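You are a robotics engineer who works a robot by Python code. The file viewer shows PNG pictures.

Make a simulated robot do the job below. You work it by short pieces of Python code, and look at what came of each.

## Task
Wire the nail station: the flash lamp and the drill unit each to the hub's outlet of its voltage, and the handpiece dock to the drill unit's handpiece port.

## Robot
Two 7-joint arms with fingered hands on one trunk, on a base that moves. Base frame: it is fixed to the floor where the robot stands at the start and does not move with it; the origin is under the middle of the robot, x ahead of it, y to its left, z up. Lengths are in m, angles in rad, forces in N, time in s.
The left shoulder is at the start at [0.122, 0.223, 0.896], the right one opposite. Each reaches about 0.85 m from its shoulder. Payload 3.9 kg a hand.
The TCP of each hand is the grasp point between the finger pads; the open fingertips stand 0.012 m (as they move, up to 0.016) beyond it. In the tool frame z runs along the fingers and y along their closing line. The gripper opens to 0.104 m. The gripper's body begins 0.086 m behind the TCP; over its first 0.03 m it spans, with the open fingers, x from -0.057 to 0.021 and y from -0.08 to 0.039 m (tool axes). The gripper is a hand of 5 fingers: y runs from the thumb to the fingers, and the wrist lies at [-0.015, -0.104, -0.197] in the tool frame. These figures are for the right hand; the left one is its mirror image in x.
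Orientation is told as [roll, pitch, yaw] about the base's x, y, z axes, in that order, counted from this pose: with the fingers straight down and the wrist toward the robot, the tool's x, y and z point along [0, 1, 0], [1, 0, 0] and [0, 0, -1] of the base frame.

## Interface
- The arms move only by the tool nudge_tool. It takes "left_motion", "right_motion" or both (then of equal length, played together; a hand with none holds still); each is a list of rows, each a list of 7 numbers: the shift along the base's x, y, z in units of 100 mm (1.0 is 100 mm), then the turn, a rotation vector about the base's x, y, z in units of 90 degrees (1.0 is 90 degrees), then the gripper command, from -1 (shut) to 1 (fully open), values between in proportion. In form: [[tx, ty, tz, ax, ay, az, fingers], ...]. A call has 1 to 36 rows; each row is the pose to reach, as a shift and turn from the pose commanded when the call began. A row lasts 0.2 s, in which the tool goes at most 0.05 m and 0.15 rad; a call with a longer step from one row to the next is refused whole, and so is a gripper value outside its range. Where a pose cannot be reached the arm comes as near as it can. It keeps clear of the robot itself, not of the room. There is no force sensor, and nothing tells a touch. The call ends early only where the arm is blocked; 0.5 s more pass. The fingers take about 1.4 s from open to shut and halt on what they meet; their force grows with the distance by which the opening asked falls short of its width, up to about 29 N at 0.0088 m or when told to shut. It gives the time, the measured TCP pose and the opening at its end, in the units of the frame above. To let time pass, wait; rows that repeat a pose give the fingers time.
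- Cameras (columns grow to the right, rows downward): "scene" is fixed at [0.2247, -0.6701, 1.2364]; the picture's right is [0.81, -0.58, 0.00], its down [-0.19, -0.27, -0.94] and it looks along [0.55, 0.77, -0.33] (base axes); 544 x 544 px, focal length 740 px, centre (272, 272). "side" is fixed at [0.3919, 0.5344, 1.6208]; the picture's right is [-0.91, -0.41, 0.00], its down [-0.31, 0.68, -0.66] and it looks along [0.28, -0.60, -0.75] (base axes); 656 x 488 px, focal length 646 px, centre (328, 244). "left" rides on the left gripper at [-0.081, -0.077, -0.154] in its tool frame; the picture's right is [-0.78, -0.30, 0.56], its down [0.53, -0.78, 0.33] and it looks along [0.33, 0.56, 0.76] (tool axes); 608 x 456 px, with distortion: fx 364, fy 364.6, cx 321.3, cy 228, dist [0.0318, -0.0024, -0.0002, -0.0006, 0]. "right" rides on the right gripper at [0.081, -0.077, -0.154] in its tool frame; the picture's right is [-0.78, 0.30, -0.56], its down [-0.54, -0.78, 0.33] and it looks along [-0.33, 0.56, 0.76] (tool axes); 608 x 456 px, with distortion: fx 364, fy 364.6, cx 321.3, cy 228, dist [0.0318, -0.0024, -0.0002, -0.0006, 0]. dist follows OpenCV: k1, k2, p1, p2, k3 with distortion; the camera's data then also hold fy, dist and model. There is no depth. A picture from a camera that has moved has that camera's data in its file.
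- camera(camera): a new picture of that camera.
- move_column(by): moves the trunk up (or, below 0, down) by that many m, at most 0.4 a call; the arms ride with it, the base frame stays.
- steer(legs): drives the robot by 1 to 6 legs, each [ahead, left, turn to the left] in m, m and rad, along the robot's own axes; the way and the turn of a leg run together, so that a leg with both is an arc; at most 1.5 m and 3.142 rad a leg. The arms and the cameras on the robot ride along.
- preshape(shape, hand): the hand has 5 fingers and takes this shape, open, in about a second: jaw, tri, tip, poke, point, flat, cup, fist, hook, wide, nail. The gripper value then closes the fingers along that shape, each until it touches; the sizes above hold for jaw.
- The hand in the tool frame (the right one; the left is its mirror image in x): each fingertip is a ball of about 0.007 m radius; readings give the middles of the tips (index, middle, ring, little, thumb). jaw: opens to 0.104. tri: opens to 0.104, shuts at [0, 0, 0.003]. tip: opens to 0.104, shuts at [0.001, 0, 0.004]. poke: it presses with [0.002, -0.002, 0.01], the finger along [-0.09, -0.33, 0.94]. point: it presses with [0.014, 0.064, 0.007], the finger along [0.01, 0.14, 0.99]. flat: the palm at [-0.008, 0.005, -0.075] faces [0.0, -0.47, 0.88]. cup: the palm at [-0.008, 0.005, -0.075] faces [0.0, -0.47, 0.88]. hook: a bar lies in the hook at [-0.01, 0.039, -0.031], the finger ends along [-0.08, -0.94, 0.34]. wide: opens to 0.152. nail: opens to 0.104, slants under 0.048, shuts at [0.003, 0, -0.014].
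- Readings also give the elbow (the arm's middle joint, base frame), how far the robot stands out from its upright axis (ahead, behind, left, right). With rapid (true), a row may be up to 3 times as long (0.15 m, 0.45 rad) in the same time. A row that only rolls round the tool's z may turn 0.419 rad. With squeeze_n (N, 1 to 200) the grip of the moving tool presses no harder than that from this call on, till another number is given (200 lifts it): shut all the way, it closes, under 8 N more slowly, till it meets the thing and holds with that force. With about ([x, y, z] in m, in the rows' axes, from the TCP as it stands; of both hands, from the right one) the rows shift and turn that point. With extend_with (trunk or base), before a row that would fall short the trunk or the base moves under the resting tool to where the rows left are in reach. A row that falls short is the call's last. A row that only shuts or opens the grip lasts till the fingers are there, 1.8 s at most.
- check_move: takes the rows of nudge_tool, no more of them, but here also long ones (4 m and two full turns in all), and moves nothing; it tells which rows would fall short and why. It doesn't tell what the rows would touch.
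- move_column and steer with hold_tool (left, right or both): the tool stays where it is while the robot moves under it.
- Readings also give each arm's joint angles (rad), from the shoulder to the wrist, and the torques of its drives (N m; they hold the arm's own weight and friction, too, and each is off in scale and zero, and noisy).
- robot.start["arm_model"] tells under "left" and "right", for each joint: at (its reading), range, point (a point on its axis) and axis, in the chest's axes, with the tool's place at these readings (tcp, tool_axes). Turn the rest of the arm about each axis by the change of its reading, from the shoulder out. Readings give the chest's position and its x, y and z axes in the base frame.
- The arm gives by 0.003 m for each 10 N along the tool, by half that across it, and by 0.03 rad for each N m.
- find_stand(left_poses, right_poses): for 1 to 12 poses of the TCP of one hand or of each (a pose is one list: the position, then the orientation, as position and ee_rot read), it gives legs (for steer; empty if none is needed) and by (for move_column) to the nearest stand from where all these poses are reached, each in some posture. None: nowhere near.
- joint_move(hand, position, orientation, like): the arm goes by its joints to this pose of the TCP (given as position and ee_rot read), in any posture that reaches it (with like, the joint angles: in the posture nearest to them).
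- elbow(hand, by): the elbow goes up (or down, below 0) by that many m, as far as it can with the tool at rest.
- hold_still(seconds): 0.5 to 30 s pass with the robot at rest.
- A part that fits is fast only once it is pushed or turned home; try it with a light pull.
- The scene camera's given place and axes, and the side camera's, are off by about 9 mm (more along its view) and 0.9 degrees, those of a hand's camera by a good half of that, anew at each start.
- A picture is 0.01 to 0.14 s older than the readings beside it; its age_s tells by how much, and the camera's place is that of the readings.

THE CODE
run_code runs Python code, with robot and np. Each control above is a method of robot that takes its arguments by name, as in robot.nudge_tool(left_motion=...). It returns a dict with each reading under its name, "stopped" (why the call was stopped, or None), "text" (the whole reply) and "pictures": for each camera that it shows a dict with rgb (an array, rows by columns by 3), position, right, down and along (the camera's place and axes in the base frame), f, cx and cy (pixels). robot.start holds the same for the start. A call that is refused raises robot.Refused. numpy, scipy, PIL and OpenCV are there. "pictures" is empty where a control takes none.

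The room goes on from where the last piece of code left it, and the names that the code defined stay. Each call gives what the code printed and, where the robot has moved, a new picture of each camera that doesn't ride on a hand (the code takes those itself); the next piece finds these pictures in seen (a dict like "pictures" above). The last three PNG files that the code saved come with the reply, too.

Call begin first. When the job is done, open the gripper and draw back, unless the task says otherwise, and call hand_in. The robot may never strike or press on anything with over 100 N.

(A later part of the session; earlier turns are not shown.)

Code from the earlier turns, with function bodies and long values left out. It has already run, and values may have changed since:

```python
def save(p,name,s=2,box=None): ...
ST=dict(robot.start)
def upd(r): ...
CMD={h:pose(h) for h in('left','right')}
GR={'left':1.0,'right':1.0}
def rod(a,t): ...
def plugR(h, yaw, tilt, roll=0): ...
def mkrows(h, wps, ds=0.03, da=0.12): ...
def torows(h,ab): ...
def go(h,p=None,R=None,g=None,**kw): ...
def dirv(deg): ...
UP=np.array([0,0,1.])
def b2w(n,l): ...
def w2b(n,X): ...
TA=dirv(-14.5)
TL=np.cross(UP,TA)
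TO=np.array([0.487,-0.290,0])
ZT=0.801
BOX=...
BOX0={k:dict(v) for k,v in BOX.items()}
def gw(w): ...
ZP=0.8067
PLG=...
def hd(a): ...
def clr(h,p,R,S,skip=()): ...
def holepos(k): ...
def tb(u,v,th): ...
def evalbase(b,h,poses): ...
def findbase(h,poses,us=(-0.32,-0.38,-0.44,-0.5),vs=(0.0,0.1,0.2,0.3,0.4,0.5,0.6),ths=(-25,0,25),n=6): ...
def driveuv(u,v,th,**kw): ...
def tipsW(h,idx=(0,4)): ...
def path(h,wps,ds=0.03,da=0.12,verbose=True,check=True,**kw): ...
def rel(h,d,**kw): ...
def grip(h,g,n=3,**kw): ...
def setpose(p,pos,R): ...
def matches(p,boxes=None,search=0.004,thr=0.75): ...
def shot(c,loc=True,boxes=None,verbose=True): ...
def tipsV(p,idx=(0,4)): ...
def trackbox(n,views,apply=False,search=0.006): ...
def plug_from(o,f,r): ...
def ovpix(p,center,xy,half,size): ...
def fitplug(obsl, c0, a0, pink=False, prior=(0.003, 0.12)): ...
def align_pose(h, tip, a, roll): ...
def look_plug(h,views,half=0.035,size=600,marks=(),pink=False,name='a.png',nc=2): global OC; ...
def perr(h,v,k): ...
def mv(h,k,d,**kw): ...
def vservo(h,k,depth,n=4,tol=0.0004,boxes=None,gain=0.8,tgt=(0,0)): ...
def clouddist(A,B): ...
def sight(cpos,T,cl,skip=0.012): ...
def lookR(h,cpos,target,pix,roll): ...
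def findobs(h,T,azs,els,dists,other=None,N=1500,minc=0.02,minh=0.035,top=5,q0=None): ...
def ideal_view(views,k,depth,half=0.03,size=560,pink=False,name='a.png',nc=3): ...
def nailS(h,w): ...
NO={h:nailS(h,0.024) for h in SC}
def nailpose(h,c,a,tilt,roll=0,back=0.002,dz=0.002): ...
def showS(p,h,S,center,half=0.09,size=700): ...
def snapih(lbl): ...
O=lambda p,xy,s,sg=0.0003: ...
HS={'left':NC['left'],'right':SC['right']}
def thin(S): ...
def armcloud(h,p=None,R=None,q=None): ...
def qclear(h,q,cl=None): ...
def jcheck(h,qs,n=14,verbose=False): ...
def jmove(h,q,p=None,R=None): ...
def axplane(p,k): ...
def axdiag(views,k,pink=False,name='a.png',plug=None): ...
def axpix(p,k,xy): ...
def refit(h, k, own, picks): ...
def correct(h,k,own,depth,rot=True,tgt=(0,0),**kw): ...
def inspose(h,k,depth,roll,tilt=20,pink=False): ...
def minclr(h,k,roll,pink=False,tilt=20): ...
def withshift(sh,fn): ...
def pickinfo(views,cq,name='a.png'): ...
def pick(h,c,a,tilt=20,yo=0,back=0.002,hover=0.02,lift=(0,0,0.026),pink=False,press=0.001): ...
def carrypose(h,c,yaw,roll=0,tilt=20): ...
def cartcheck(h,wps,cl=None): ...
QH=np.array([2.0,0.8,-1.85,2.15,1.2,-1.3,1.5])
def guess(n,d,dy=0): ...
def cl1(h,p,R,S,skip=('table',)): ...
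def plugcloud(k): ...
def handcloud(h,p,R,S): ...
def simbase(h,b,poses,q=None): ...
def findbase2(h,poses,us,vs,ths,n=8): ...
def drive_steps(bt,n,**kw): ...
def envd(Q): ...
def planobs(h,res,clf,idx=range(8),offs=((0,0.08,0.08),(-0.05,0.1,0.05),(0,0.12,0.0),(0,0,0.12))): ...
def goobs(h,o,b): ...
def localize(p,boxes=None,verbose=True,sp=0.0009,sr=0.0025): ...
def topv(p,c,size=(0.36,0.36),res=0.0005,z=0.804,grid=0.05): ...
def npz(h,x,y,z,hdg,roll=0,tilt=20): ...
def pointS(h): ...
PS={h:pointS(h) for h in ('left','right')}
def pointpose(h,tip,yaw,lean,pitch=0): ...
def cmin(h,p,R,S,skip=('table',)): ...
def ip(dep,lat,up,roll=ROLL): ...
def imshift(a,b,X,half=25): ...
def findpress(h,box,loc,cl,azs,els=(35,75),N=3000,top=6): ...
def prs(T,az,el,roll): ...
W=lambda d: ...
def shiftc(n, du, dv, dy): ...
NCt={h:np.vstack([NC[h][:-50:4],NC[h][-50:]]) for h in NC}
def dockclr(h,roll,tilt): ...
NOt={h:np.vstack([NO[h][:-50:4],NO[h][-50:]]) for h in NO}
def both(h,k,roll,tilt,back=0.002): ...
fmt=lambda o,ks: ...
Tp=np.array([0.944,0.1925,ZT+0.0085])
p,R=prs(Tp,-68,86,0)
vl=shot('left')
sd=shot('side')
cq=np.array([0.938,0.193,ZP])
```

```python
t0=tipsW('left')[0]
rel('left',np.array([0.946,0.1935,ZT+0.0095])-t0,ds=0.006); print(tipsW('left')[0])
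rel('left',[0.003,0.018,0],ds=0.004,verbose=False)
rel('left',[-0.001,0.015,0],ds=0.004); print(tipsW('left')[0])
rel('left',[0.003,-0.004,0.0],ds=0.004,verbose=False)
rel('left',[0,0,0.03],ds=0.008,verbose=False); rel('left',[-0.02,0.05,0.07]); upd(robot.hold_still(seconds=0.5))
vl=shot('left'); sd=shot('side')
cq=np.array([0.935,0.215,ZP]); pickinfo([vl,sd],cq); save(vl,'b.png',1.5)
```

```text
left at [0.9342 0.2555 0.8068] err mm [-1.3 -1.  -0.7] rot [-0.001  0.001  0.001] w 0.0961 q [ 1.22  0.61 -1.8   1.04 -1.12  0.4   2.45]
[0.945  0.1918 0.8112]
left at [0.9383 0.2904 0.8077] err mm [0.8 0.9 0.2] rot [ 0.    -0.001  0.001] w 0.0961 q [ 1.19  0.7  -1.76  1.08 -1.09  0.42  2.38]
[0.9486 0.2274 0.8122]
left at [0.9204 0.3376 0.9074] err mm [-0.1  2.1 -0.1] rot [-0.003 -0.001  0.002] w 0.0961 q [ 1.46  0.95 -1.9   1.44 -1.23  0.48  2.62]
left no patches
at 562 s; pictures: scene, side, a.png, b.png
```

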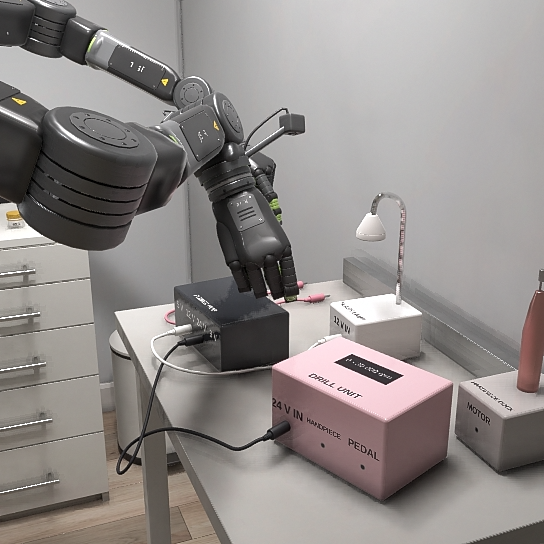

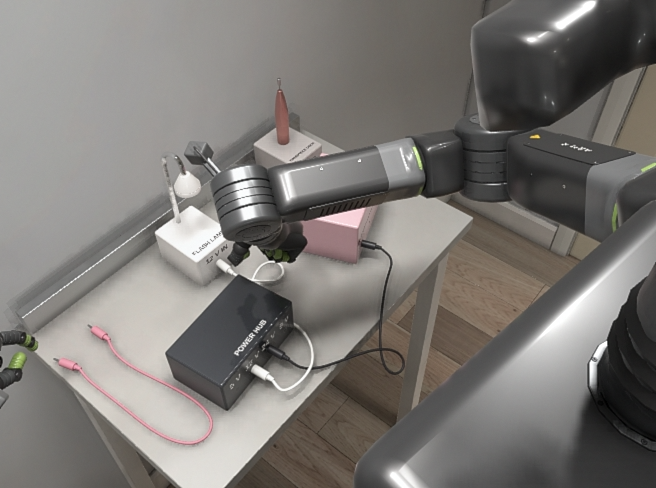

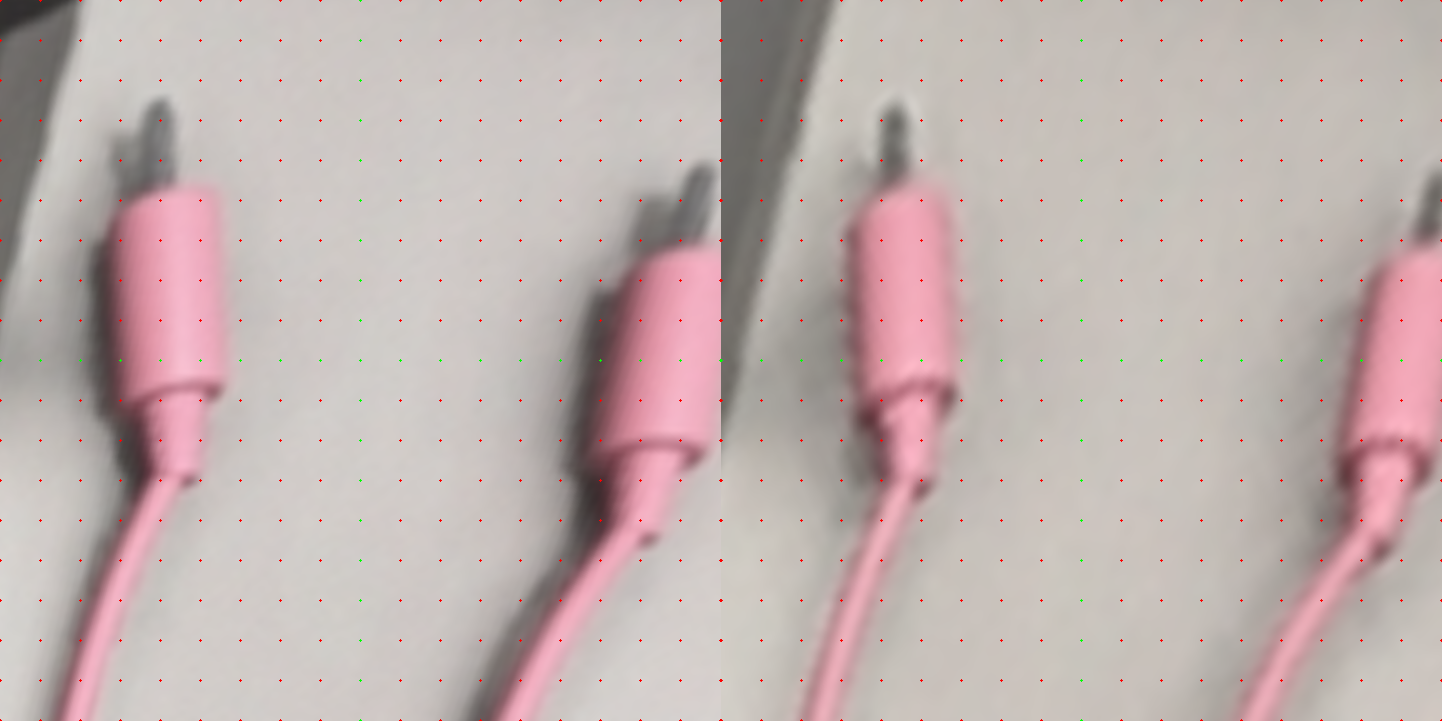

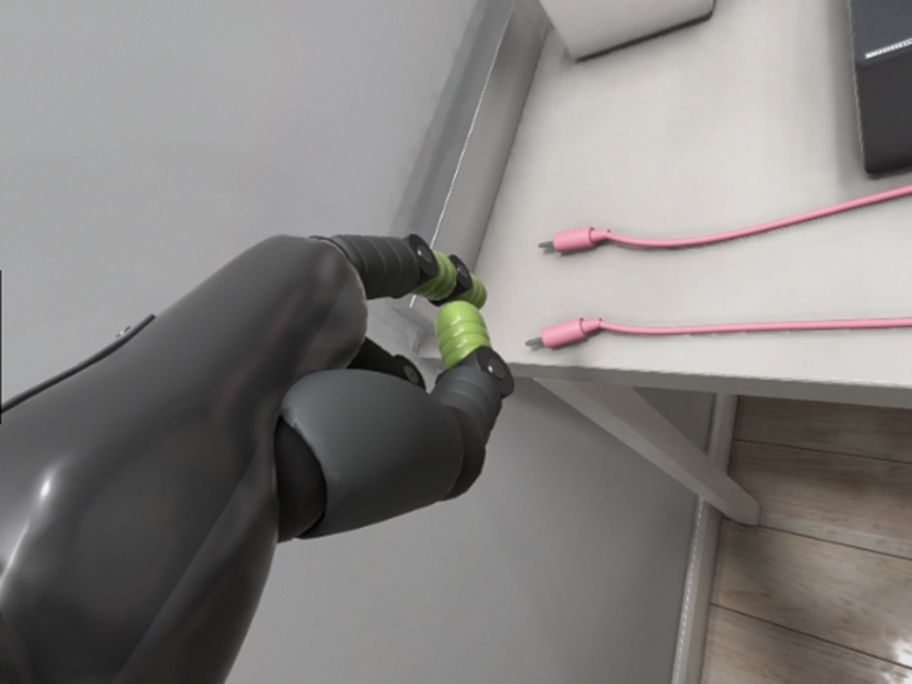

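```python
P2=plug_from(cq,(163,203),(172,399)); P2s=plug_from(cq,(897-721,203),(908-721,405)); print(P2[0],hd(P2[1]),P2s[0],hd(P2s[1]))
rel('left',[-0.08,0.03,0.08])
c=jcheck('left',[np.array(ST['left_joint angles']),np.array(QH)]); print(c)
rel('right',[-0.04,-0.03,0.08])
b=BOX['drill']; cen=b2w('drill',[0.055,0,0]); Rw=plugR('right',b['yaw']+90,0)
ph=np.array([cen[0],cen[1],b['top']+0.09])+0.005*Rw[:,0]
print(cartcheck('right',[(ph,Rw,None)]),cartcheck('right',[(ph,Rw,None),(ph-[0,0,0.09],Rw,None)]))
```

```text
[0.9424 0.2391 0.8067] 2.629081885638695 [0.942  0.2373 0.8067] 3.1169885991201434
left at [0.841  0.3654 0.9871] err mm [ 0.5 -0.1 -0.4] rot [-0.002  0.001  0.002] w 0.0961 q [ 1.72  1.21 -1.98  1.9  -1.52  0.58  3.  ]
(0.09532626566019561, 'other')
right at [ 0.7096 -0.0103  0.9875] err mm [ 0.2 -0.1 -1.6] rot [-0.001 -0.005  0.002] w 0.0202 q [ 1.19  0.5  -1.27  1.8   0.79 -1.97  2.69]
((0.09300623515727648, 'drill'), np.float64(0.0), array([ 1.36,  1.01, -1.48,  1.55,  1.47, -0.83, -0.02])) ((0.003000764758278828, 'drill'), np.float64(0.0), array([ 1.21,  0.95, -1.53,  1.44,  1.43, -0.64, -0.06]))
at 564 s; pictures: scene, side
```

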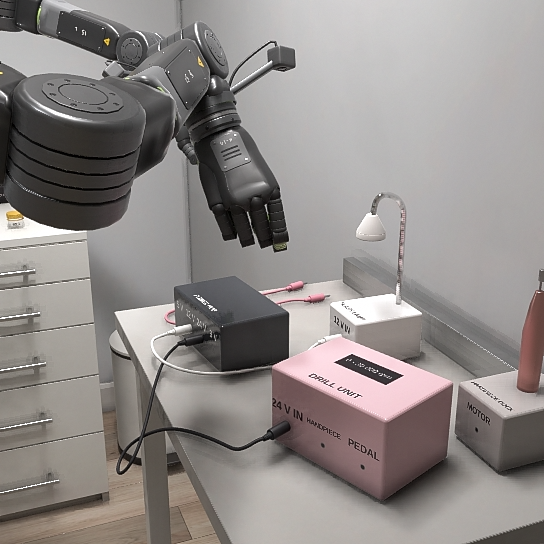

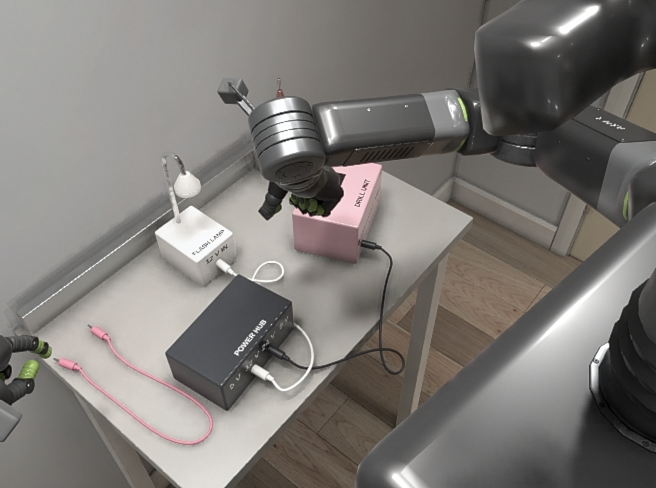

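```python
path('right',[(ph,Rw,None)])
c=jcheck('left',[np.array(ST['left_joint angles']),np.array(QH)]); print(c); assert c[0]>0.04
jmove('left',QH)
r=upd(robot.preshape(shape='wide',hand='right')); GR['right']=1; print(r['right_fingertips'],r['right_grip_width'])
gW=2*0.134/0.152-1
grip('right',gW,n=2); print(ST['right_fingertips'])
v=shot('right'); off=v['tool'][0]-CMD['right'][0]; print(off)
t,R=v['tool']; tips=t+np.array(ST['right_fingertips'])@R.T; print(np.round(w2b('drill',tips),4))
save(v,'b.png',1.5)
```

```text
right at [ 0.695  -0.1754  0.9821] err mm [-0.1 -2.7 -0.1] rot [0.003 0.002 0.002] w 0.0202 q [ 1.33  1.01 -1.45  1.54  1.46 -0.84 -0.03]
(0.12097634217603523, 'wall')
jmove None [ 0.001  -0.0008  0.    ] [ 1.95  0.81 -1.78  2.15  1.19 -1.35  1.49]
[[0.0059, 0.0811, -0.0137], [-0.0113, 0.0812, -0.012], [-0.0278, 0.0725, -0.0107], [-0.0469, 0.0702, -0.0286], [-0.001, -0.0822, -0.0123]] 0.1476
right at [ 0.6954 -0.1758  0.9806] err mm [ 0.3 -3.1 -1.6] rot [ 0.003  0.002 -0.   ] w 0.132 q [ 1.36  1.02 -1.49  1.54  1.48 -0.82 -0.02]
[[0.0056, 0.0647, -0.0018], [-0.0105, 0.0695, -0.0041], [-0.0278, 0.0742, -0.0098], [-0.043, 0.0705, -0.029], [0.0007, -0.0619, -0.0011]]
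right loc [-0.4  0.  -1.5  0.3 -1.3  0. ] {'dSL': 0.1, 'dSR': 0.16, 'dD': 0.03, 'dU': 0.04, 'l12': 0.12, 'lIN': 0.18, 'lF': 0.1, 'lL': 0.14, 'kM': 0.29, 'kH': 0.07}
[-0.0008 -0.0022 -0.001 ]
[[ 0.1186  0.0085  0.1818]
 [ 0.1234 -0.0076  0.184 ]
 [ 0.1281 -0.025   0.1897]
 [ 0.1245 -0.0402  0.2088]
 [-0.008   0.0036  0.1814]]
at 575 s; pictures: scene, side, b.png
```

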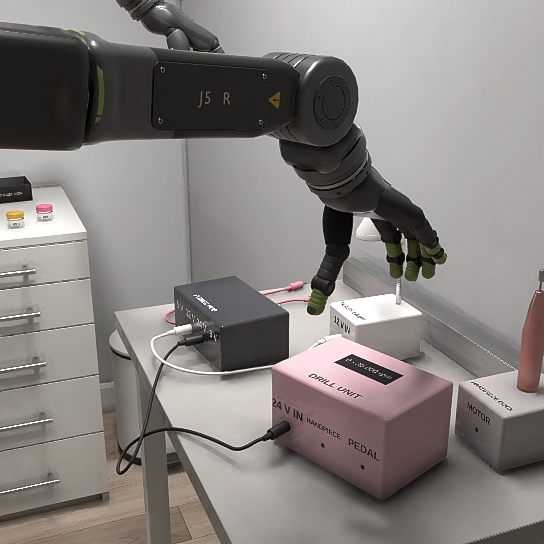

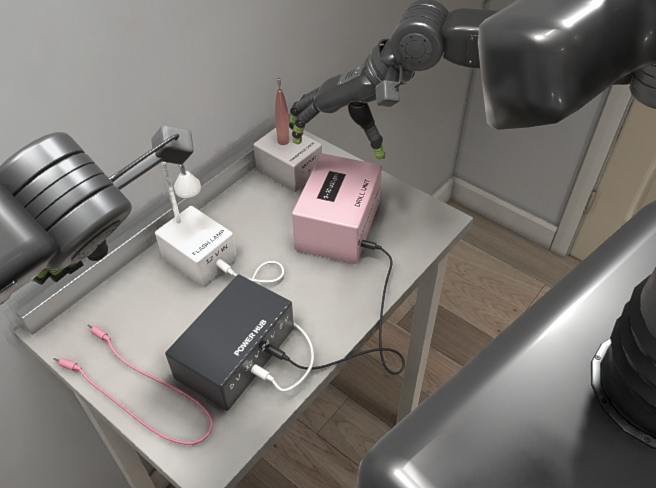

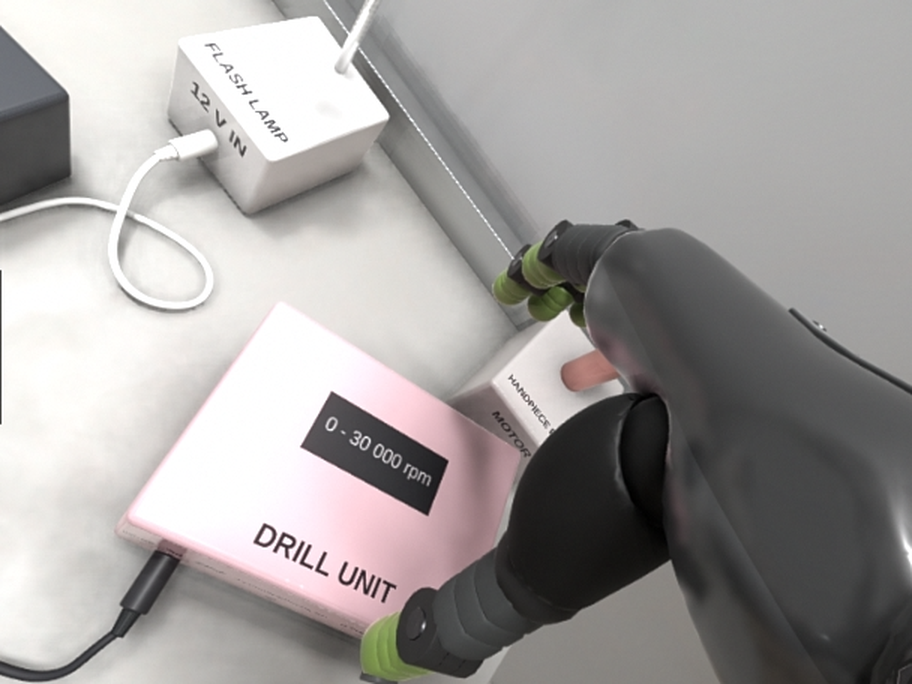

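```python
grip('right',2*0.144/0.152-1,n=2); upd(robot.hold_still(seconds=0.5)); print(ST['right_fingertips'])
v=shot('right'); t,R=v['tool']; tips=t+np.array(ST['right_fingertips'])@R.T; print(np.round(w2b('drill',tips),4))
```

```text
right at [ 0.6955 -0.1757  0.9806] err mm [ 0.4 -3.  -1.6] rot [ 0.003  0.002 -0.   ] w 0.1443 q [ 1.36  1.02 -1.49  1.54  1.48 -0.82 -0.02]
[[0.0065, 0.0792, -0.0114], [-0.0105, 0.0792, -0.0093], [-0.0286, 0.0803, -0.0146], [-0.0449, 0.0754, -0.034], [-0.0002, -0.0803, -0.0127]]
right loc [-0.4  0.1 -1.4  0.5 -1.5  0.1] {'dSL': 0.09, 'dSR': 0.15, 'dD': 0.02, 'dU': 0.04, 'l12': 0.12, 'lIN': 0.17, 'lF': 0.09, 'lL': 0.15, 'kM': 0.23, 'kH': 0.05}
[[ 0.1331  0.0093  0.1914]
 [ 0.1331 -0.0077  0.1892]
 [ 0.1343 -0.0258  0.1944]
 [ 0.1294 -0.0422  0.2137]
 [-0.0264  0.0026  0.193 ]]
at 577 s; pictures: scene, side
```

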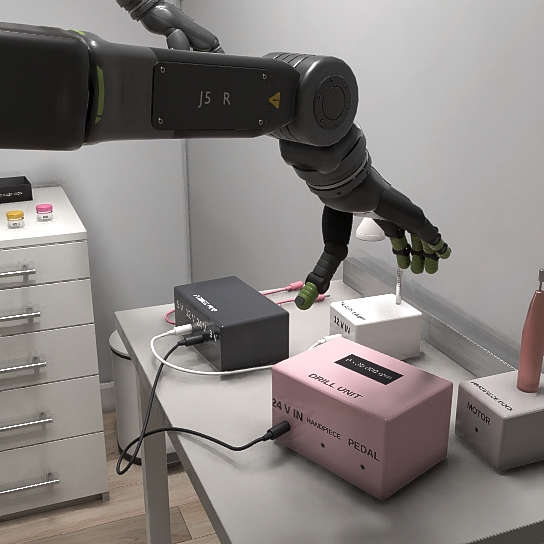

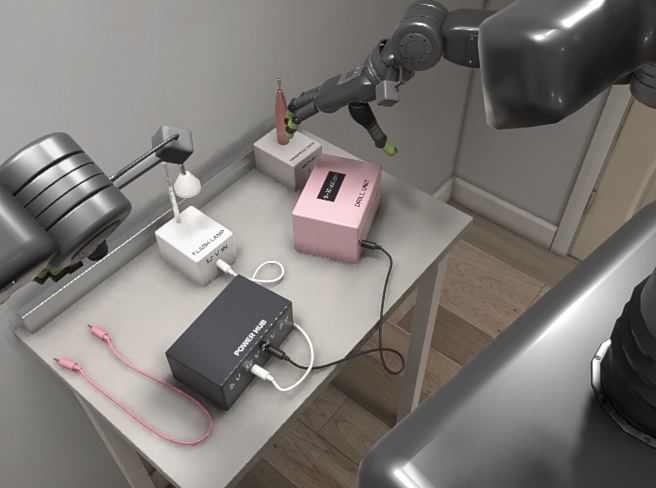

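```python
ad=dirv(BOX['drill']['yaw'])
rel('right',0.0015*ad+[0,0,-0.07],ds=0.02,verbose=False); rel('right',[0,0,-0.036],ds=0.008)
v=shot('right'); t,R=v['tool']; print(np.round(w2b('drill',t+np.array(ST['right_fingertips'])@R.T),4))
grip('right',2*0.12/0.152-1,n=1,squeeze_n=25,verbose=False)
grip('right',-1,n=2); upd(robot.hold_still(seconds=0.5))
v=shot('right'); t,R=v['tool']; print(np.round(w2b('drill',t+np.array(ST['right_fingertips'])@R.T),4))
sc=shot('scene'); trackbox('drill',[sc],apply=True); save(v,'b.png',1.5)
```

```text
right at [ 0.6968 -0.1747  0.8757] err mm [ 0.2 -2.2 -0.5] rot [ 0.005  0.003 -0.   ] w 0.1443 q [ 1.16  0.93 -1.51  1.4   1.43 -0.62 -0.09]
right loc [-0.6  0.1 -0.  -0.1 -0.8 -0. ] {'dSL': 0.01, 'dD': 0.0}
[[ 0.1346  0.0098  0.0851]
 [ 0.1346 -0.0072  0.0829]
 [ 0.1357 -0.0253  0.0881]
 [ 0.1309 -0.0418  0.1074]
 [-0.0249  0.003   0.0867]]
right at [ 0.697  -0.1761  0.8764] err mm [ 0.4 -3.6  0.2] rot [0.002 0.002 0.006] w 0.1156 q [ 1.16  0.94 -1.51  1.41  1.43 -0.62 -0.09]
right loc [ 0.1 -0.   0.   0.   0.1  0. ] {'dSL': 0.0}
[[ 0.1175  0.0089  0.0763]
 [ 0.1163 -0.0081  0.0738]
 [ 0.117  -0.0248  0.0761]
 [ 0.1136 -0.0406  0.0968]
 [-0.0026  0.0031  0.0758]]
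drill moved by mm,mm,deg [ 0.03  0.   -0.12] n [8] rms px 0.09 from start [0.3 0.3] -0.4
at 582 s; pictures: scene, side, b.png
```

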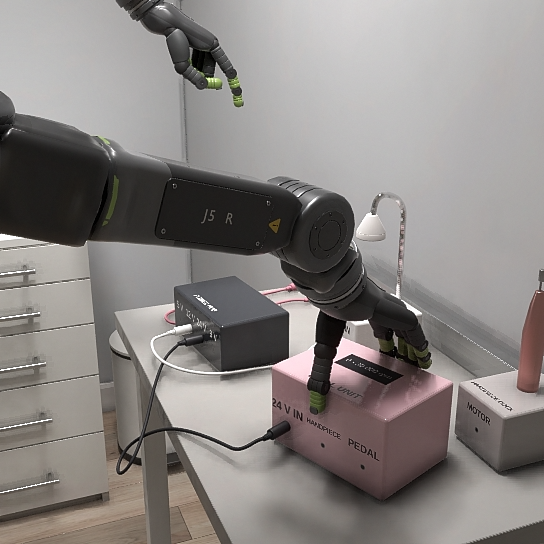

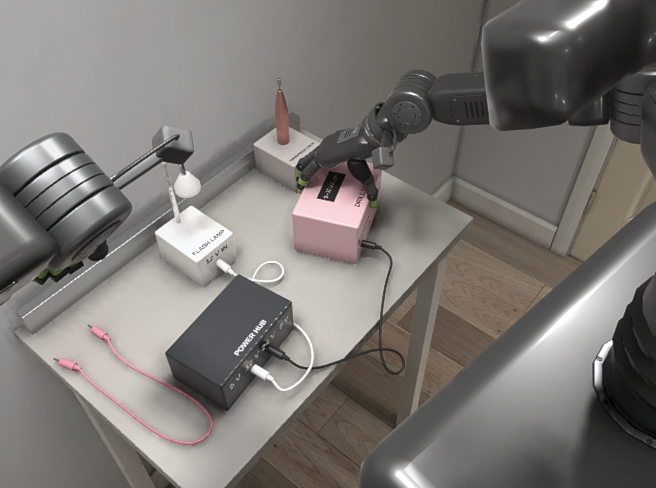

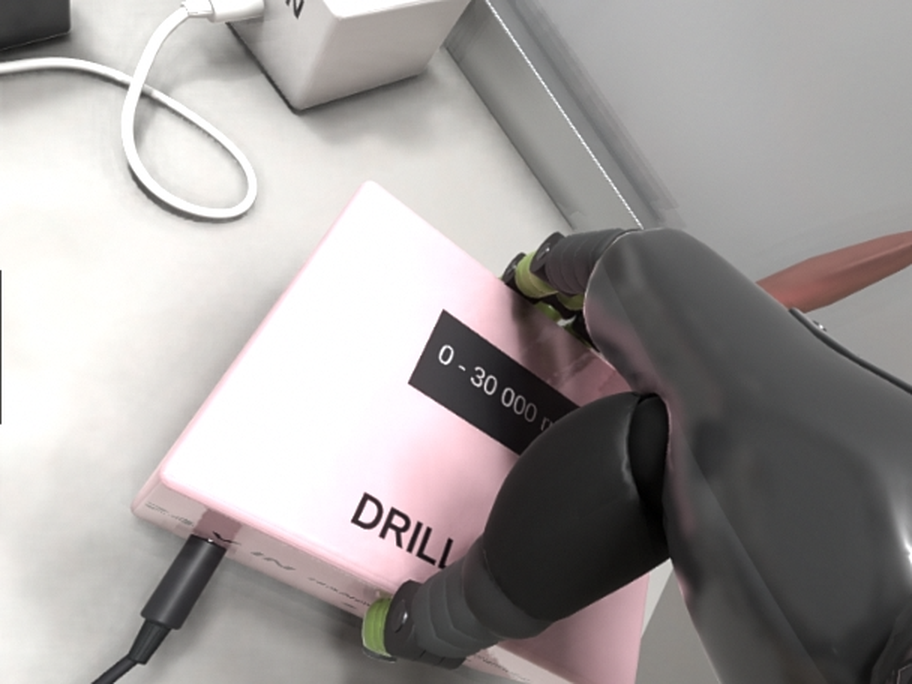

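```python
im=topv(v,(0.72,-0.05),(0.25,0.25),0.00035); im.save('a.png')
cand=[]
for ang in (25,35,45,55,65):
    for dy in (0,4,8):
        sh=(-0.045*np.sin(np.radians(ang)),0.045*np.cos(np.radians(ang)),dy)
        r=[]
        for tilt,roll in ((15,15),(15,20),(20,20),(20,24)):
            o=withshift({'drill':shiftc('drill',*sh)},lambda:both('right','dock',roll,tilt)); r.append('%d/%d %.0f'%(tilt,roll,o['drill']*1000))
        print(np.round(sh,3),r, withshift({'drill':shiftc('drill',*sh)},lambda:np.round(b2w('drill',[0.11,0.0775,0])[:2],3)))
```

```text
[-0.019  0.041  0.   ] ['15/15 0', '15/20 4', '20/20 3', '20/24 6'] [ 0.733 -0.05 ]
[-0.019  0.041  4.   ] ['15/15 4', '15/20 8', '20/20 6', '20/24 9'] [ 0.727 -0.047]
[-0.019  0.041  8.   ] ['15/15 7', '15/20 11', '20/20 9', '20/24 12'] [ 0.721 -0.045]
[-0.026  0.037  0.   ] ['15/15 3', '15/20 5', '20/20 2', '20/24 5'] [ 0.725 -0.052]
[-0.026  0.037  4.   ] ['15/15 4', '15/20 7', '20/20 6', '20/24 9'] [ 0.719 -0.049]
[-0.026  0.037  8.   ] ['15/15 7', '15/20 11', '20/20 9', '20/24 12'] [ 0.713 -0.047]
[-0.032  0.032  0.   ] ['15/15 6', '15/20 8', '20/20 4', '20/24 6'] [ 0.718 -0.056]
[-0.032  0.032  4.   ] ['15/15 5', '15/20 8', '20/20 5', '20/24 7'] [ 0.712 -0.053]
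[-0.032  0.032  8.   ] ['15/15 6', '15/20 10', '20/20 8', '20/24 11'] [ 0.706 -0.05 ]
[-0.037  0.026  0.   ] ['15/15 9', '15/20 11', '20/20 6', '20/24 8'] [ 0.712 -0.06 ]
[-0.037  0.026  4.   ] ['15/15 7', '15/20 9', '20/20 6', '20/24 7'] [ 0.706 -0.057]
[-0.037  0.026  8.   ] ['15/15 7', '15/20 9', '20/20 6', '20/24 9'] [ 0.7   -0.055]
[-0.041  0.019  0.   ] ['15/15 6', '15/20 10', '20/20 4', '20/24 8'] [ 0.706 -0.066]
[-0.041  0.019  4.   ] ['15/15 7', '15/20 11', '20/20 5', '20/24 8'] [ 0.7   -0.063]
[-0.041  0.019  8.   ] ['15/15 8', '15/20 10', '20/20 5', '20/24 8'] [ 0.694 -0.06 ]
at 582 s; pictures: a.png
```

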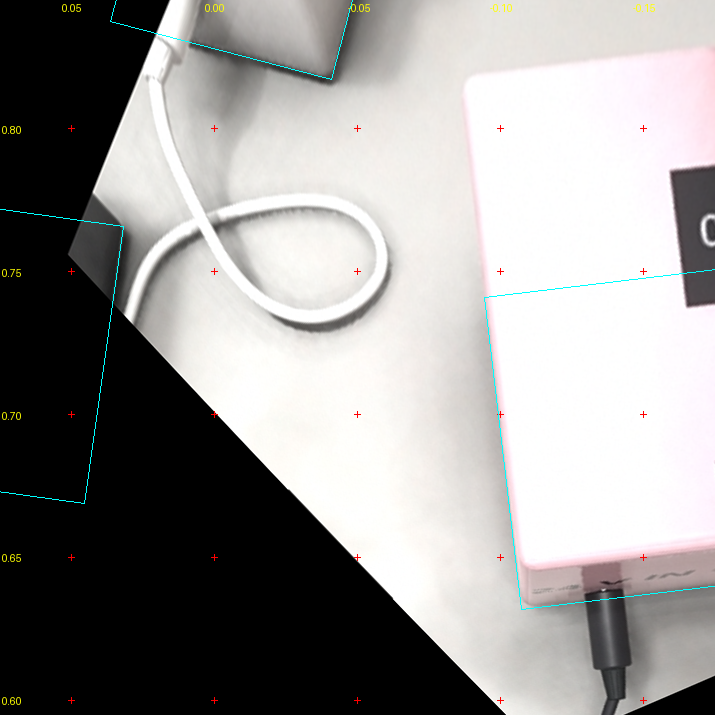

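```python
dD=-0.038*TA+0.025*TL
rel('right',[0,0,0.003],ds=0.002,verbose=False)
rel('right',dD*0.55,ds=0.002); upd(robot.hold_still(seconds=0.5))
guess('drill',dD*0.47); sc=shot('scene'); trackbox('drill',[sc],apply=True,search=0.008)
def cenmove(n):
    b,b0=BOX[n],BOX0[n]; d=np.r_[b['c'],0]+dirv(b['yaw'])*b['d']/2-np.r_[b0['c'],0]-dirv(b0['yaw'])*b['d']/2; print(n,'centre moved u,v mm',round(d@TA*1000,1),round(d@TL*1000,1),'total',round(np.linalg.norm(d)*1000,1),'turn',round(b['yaw']-b0['yaw'],1)); return d
d=cenmove('drill')
```

```text
right at [ 0.6807 -0.1607  0.8779] err mm [ 0.9 -6.7 -1.3] rot [ 0.006 -0.    -0.001] w 0.1021 q [ 1.19  0.99 -1.56  1.52  1.34 -0.6   0.04]
drill moved by mm,mm,deg [ 2.2  -1.5  -0.77] n [8] rms px 0.06 from start [-11.8  14.6] -1.1
drill centre moved u,v mm -14.7 10.2 total 17.9 turn -1.1
at 586 s; pictures: scene, side
```

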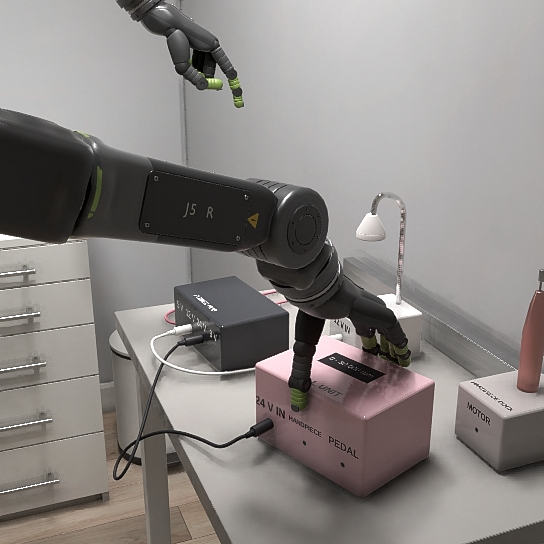

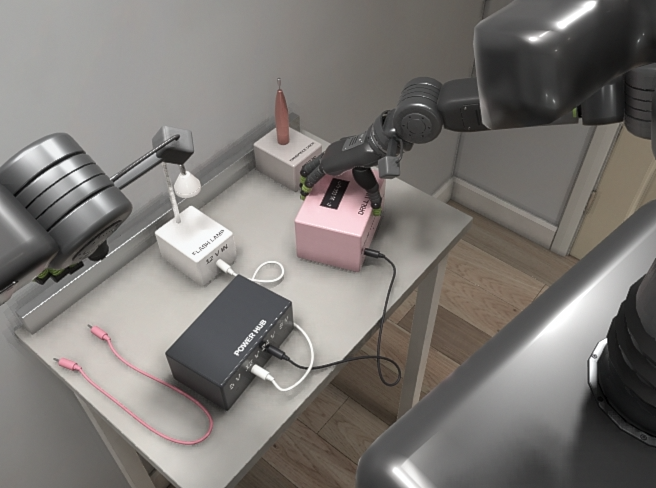

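```python
rem=dD-d
go('right',CMD['right'][0]+rem*0.97,rod(UP,np.radians(2))@CMD['right'][1],ds=0.002); upd(robot.hold_still(seconds=0.5))
guess('drill',rem*0.97,1.5); sc=shot('scene'); trackbox('drill',[sc],apply=True,search=0.008); d=cenmove('drill')
print(fmt(both('right','dock',18,15),('drill','hp','table')))
```

```text
right at [ 0.6625 -0.1401  0.8799] err mm [ 1.  -5.7  0.7] rot [ 0.003 -0.007 -0.003] w 0.1027 q [ 1.17  1.04 -1.56  1.64  1.26 -0.6   0.11]
drill moved by mm,mm,deg [-0.39 -0.69  0.02] n [8] rms px 0.05 from start [-30.5  33.5] 0.4
drill centre moved u,v mm -38.0 25.1 total 45.6 turn 0.4
dr 11 hp 16 ta 14
at 590 s; pictures: scene, side
```

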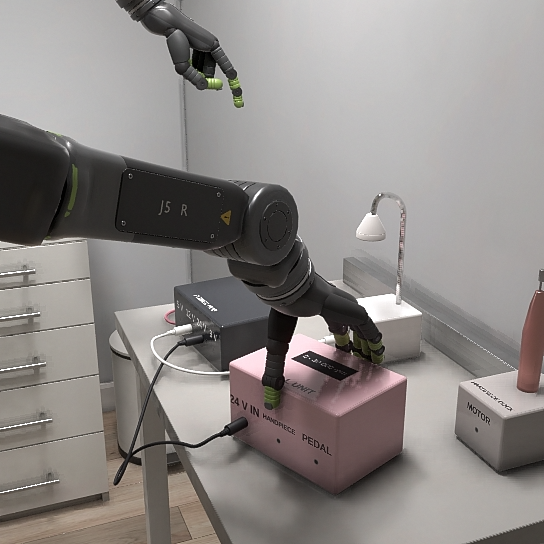

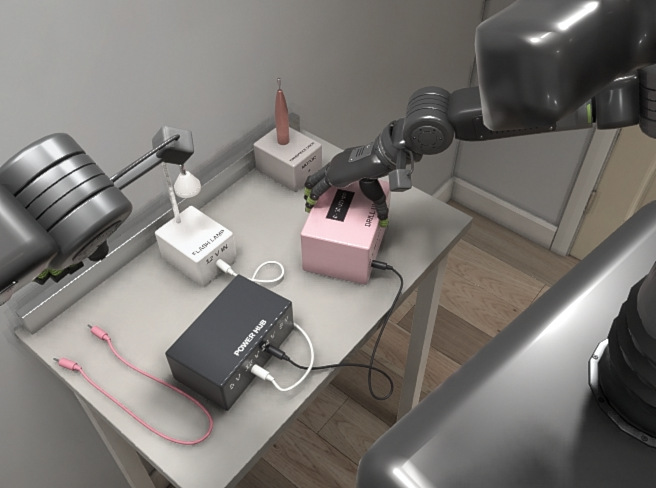

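```python
rel('right',-dD/np.linalg.norm(dD)*0.004+[0,0,-0.003],ds=0.002,verbose=False)
grip('right',2*0.144/0.152-1,n=2)
rel('right',[0,0,0.03],ds=0.01,verbose=False); rel('right',[0,0,0.08])
r=upd(robot.preshape(shape='nail',hand='right')); GR['right']=1
grip('right',gw(0.024),n=2); HS['right']=NO['right']
sc=shot('scene'); sd=shot('side'); trackbox('drill',[sc,sd],apply=True); d=cenmove('drill'); trackbox('dock',[sc])
c2,a2=(P2[0]+P2s[0])/2,dirv(2.9)
seqR=[npz('right',c2[0]-0.03,c2[1],0.95,20,0,15),nailpose('right',c2,a2,15)]
print(clr('right',*seqR[1],NO['right'],('table',)))
res=findbase('right',seqR,us=(-0.32,-0.36),vs=(0.6,0.7,0.8,0.85),ths=(-15,0,15),n=8)
```

```text
right at [ 0.6633 -0.1394  0.8751] err mm [-0.9 -2.  -1.1] rot [0.003 0.002 0.003] w 0.144 q [ 1.17  1.02 -1.57  1.62  1.28 -0.6   0.08]
right at [ 0.6631 -0.1408  0.9851] err mm [-1.1 -3.4 -1.1] rot [0.003 0.002 0.003] w 0.1436 q [ 1.35  1.1  -1.49  1.75  1.4  -0.83  0.09]
right at [ 0.6633 -0.141   0.9848] err mm [-0.9 -3.6 -1.4] rot [0.003 0.002 0.003] w 0.0244 q [ 1.35  1.1  -1.49  1.75  1.4  -0.83  0.09]
drill moved by mm,mm,deg [ 0.01 -0.02 -0.  ] n [9, 3] rms px 0.04 from start [-30.5  33.5] 0.4
drill centre moved u,v mm -38.0 25.1 total 45.6 turn 0.4
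dock moved by mm,mm,deg [-0.01 -0.    0.11] n [4] rms px 0.03 from start [-0. -0.] 0.1
rail 56 wall 78
0.64 (-0.32, 0.85, 0) [ 1.19  0.24 -1.81  0.82  0.75 -1.2   2.32]
0.58 (-0.36, 0.85, 15) [ 1.2   0.56 -1.84  0.97  0.81 -1.2   2.42]
0.57 (-0.36, 0.8, 15) [ 1.19  0.44 -1.82  0.9   0.81 -1.25  2.43]
0.53 (-0.36, 0.7, 15) [ 1.17  0.15 -1.78  0.61  0.84 -1.29  2.4 ]
0.52 (-0.32, 0.8, 0) [ 1.18  0.12 -1.81  0.73  0.76 -1.23  2.33]
0.45 (-0.32, 0.85, 15) [ 1.2   0.65 -1.86  1.2   0.76 -1.28  2.55]
0.44 (-0.32, 0.7, 15) [ 1.18  0.27 -1.8   0.93  0.8  -1.41  2.56]
0.43 (-0.32, 0.8, 15) [ 1.2   0.54 -1.83  1.15  0.77 -1.34  2.57]
at 598 s; pictures: scene, side
```

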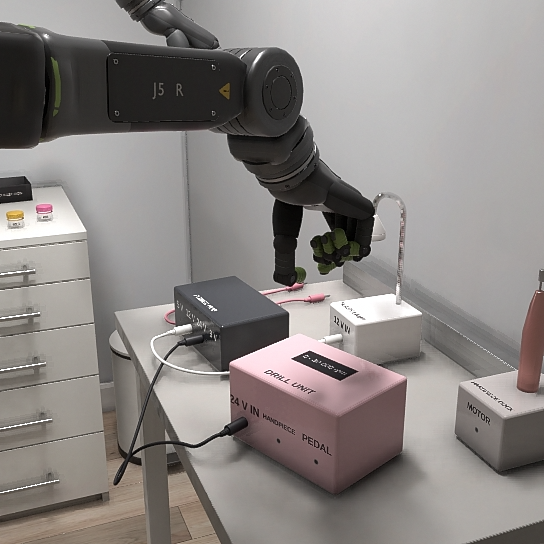

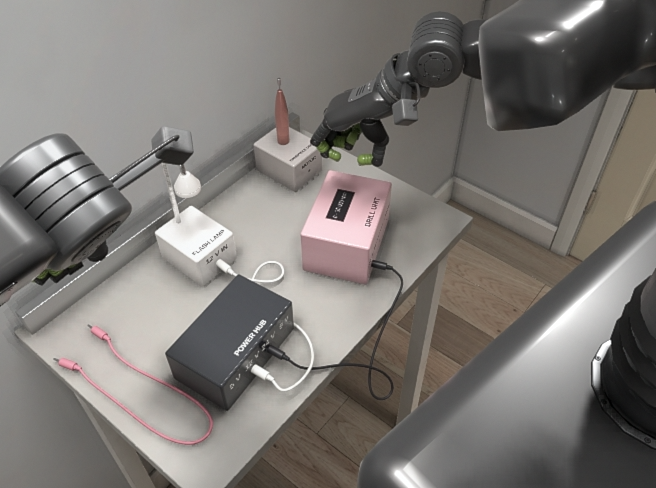

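```python
def uv(u,v,z): p=TO+u*TA+v*TL; return np.array([p[0],p[1],z])
def npu(u,v,z,hg,roll=0,tilt=15): return nailpose('right',uv(u,v,z),dirv(hg),tilt,roll)
for hg,rl in ((40,0),(70,0),(70,-15),(100,-15),(100,-30)):
    seq=seqR+[npu(0.29,0.60,0.90,10),npu(0.26,0.59,1.10,hg/2,rl/2),npu(0.25,0.57,1.35,hg,rl),npu(0.12,0.57,1.45,hg,rl)]
    for b in ((-0.33,0.75,8),(-0.33,0.8,5)):
        mg,qs=evalbase(tb(*b),'right',seq); print(hg,rl,b,round(mg,2),len(qs),np.round(qs[-2],2),np.round(qs[-1],2))
seqD=[npu(0.07,0.1,1.42,70,-15),npu(0.07,0.1,1.3,70,-15),npu(0.12,0.04,1.05,30,0),npu(0.2,0.06,0.92,-5,10),inspose('right','dock',-0.006,18,15,True),inspose('right','dock',0.016,18,15,True)]
res=findbase('right',seqD,us=(-0.32,-0.36,-0.42),vs=(0.3,0.38,0.46,0.54),ths=(-20,-10,0,10),n=8)
```

```text
40 0 (-0.33, 0.75, 8) 0.03 6 [ 2.1   0.71 -1.49  1.45  1.28 -1.75  1.48] [ 2.45  0.73 -1.52  1.58  1.56 -1.98  1.57]
40 0 (-0.33, 0.8, 5) 0.03 6 [ 2.1   0.74 -1.5   1.41  1.3  -1.68  1.37] [ 2.39  0.79 -1.44  1.56  1.51 -1.98  1.45]
70 0 (-0.33, 0.75, 8) 0.22 6 [ 2.09  0.81 -1.47  1.4   1.51 -1.49  0.93] [ 2.34  0.84 -1.37  1.56  1.67 -1.79  1.08]
70 0 (-0.33, 0.8, 5) 0.25 6 [ 2.09  0.82 -1.49  1.33  1.55 -1.46  0.8 ] [ 2.35  0.89 -1.4   1.5   1.69 -1.76  0.94]
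70 -15 (-0.33, 0.75, 8) 0.39 6 [ 2.12  0.93 -1.55  1.66  1.32 -1.29  1.06] [ 2.39  0.95 -1.42  1.79  1.53 -1.62  1.13]
70 -15 (-0.33, 0.8, 5) 0.44 6 [ 2.11  0.96 -1.56  1.6   1.38 -1.23  0.93] [ 2.39  1.01 -1.44  1.74  1.56 -1.57  1.  ]
100 -15 (-0.33, 0.75, 8) 0.55 6 [ 2.06  0.96 -1.53  1.43  1.82 -1.11  0.3 ] [ 2.35  1.03 -1.45  1.63  1.89 -1.38  0.53]
100 -15 (-0.33, 0.8, 5) 0.61 6 [ 2.05  0.95 -1.52  1.33  1.91 -1.13  0.14] [ 2.33  1.05 -1.45  1.54  1.95 -1.4   0.38]
100 -30 (-0.33, 0.75, 8) 0.52 6 [ 2.13  1.1  -1.68  1.64  1.77 -0.74  0.33] [ 2.44  1.18 -1.59  1.83  1.82 -1.06  0.55]
100 -30 (-0.33, 0.8, 5) 0.55 6 [ 2.09  1.1  -1.65  1.53  1.93 -0.77  0.11] [ 2.42  1.21 -1.59  1.74  1.92 -1.07  0.37]
0.53 (-0.32, 0.46, -10) [ 1.27  0.32 -1.78  0.73  1.16 -1.07  2.15]
0.53 (-0.36, 0.46, 0) [ 1.28  0.48 -1.84  0.73  1.25 -1.04  2.17]
0.48 (-0.32, 0.54, -10) [ 1.26  0.35 -1.78  0.51  1.29 -0.97  1.89]
0.48 (-0.36, 0.54, 0) [ 1.26  0.5  -1.85  0.51  1.4  -0.94  1.9 ]
0.47 (-0.42, 0.38, 10) [ 1.26  0.44 -1.82  0.56  1.3  -1.07  2.19]
0.43 (-0.32, 0.54, 0) [ 1.34  0.69 -1.98  0.91  1.31 -0.93  2.15]
0.42 (-0.32, 0.46, 0) [ 1.33  0.62 -1.92  1.04  1.18 -1.05  2.36]
0.41 (-0.42, 0.46, 10) [ 1.25  0.51 -1.86  0.45  1.43 -0.98  1.99]
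at 598 s; pictures: none, as the robot has not moved
```

```python
rel('right',[-0.03,0,0.06],verbose=False)
c=jcheck('right',[np.array(ST['right_joint angles']),np.array(QH)]); print(c); assert c[0]>0.04
jmove('right',QH)
driveuv(-0.34,0.77,5)
pg,Rg=nailpose('right',c2,a2,15,back=0.004)
wps=[(pg+[-0.06,0,0.16],Rg,None),(pg+[0,0,0.06],Rg,None)]
print(cartcheck('right',wps))
print(robot.check_move(right_motion=torows('right',mkrows('right',wps+[(pg,Rg,None)],0.04,0.14)))['text'][:300])
```

```text
(0.07016205037887494, 'other')
jmove None [0.0005 0.0007 0.0002] [ 1.93  0.82 -1.78  2.16  1.18 -1.35  1.49]
base [0.3557, 0.543, -0.165] stopped None stands [0.51, 0.32, 0.515, 0.518]
((0.05623518423168623, 'table'), np.float64(0.0), array([ 1.33,  0.22, -1.89,  0.91,  0.9 , -1.34,  2.4 ]))
every row is in reach
right fingertips at the last pose, as now bent (base frame): [[0.939, 0.218, 0.808], [0.918, 0.24, 0.837], [0.901, 0.242, 0.84], [0.887, 0.242, 0.844], [0.936, 0.257, 0.809]]
at 604 s; pictures: scene, side
```

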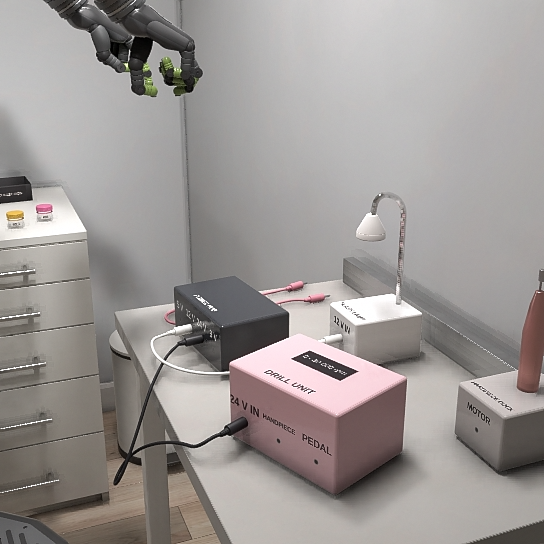

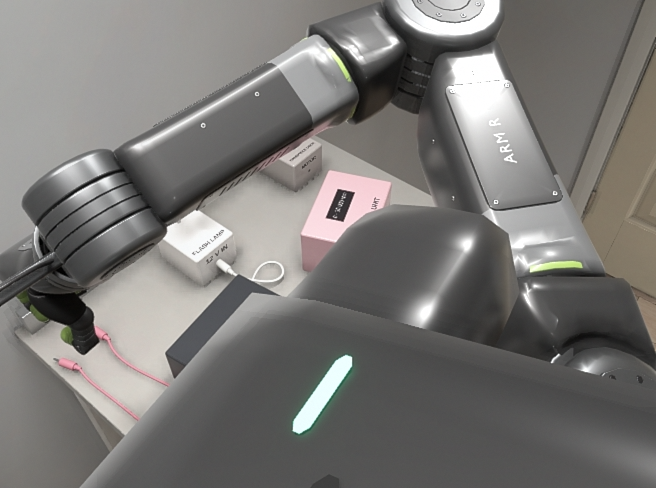

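```python
path('right',wps); path('right',[(pg+[0,0,0.025],Rg,None)],ds=0.015); upd(robot.hold_still(seconds=0.5))
v=shot('right'); print(v['tool'][0]-CMD['right'][0],tipsV(v))
cq=c2.copy(); pickinfo([v],cq); save(v,'b.png',1.5)
```

```text
right at [0.9386 0.2376 0.8541] err mm [-0.7 -0.4 -0.1] rot [-0.004 -0.001  0.   ] w 0.0244 q [ 1.33  0.24 -1.88  0.94  0.89 -1.35  2.41]
right at [0.9398 0.236  0.8188] err mm [ 0.5 -2.  -0.4] rot [-0.004 -0.001  0.   ] w 0.0244 q [ 1.26  0.19 -1.88  0.83  0.86 -1.29  2.4 ]
right loc [ 2.   0.7 -0.4 -1.7  2.3  1.2] {'lF': 0.16, 'lL': 0.13}
[-0.0035 -0.0021  0.0002] [[0.9352 0.2164 0.8329]
 [0.933  0.2553 0.8347]]
at 610 s; pictures: scene, side, a.png, b.png
```

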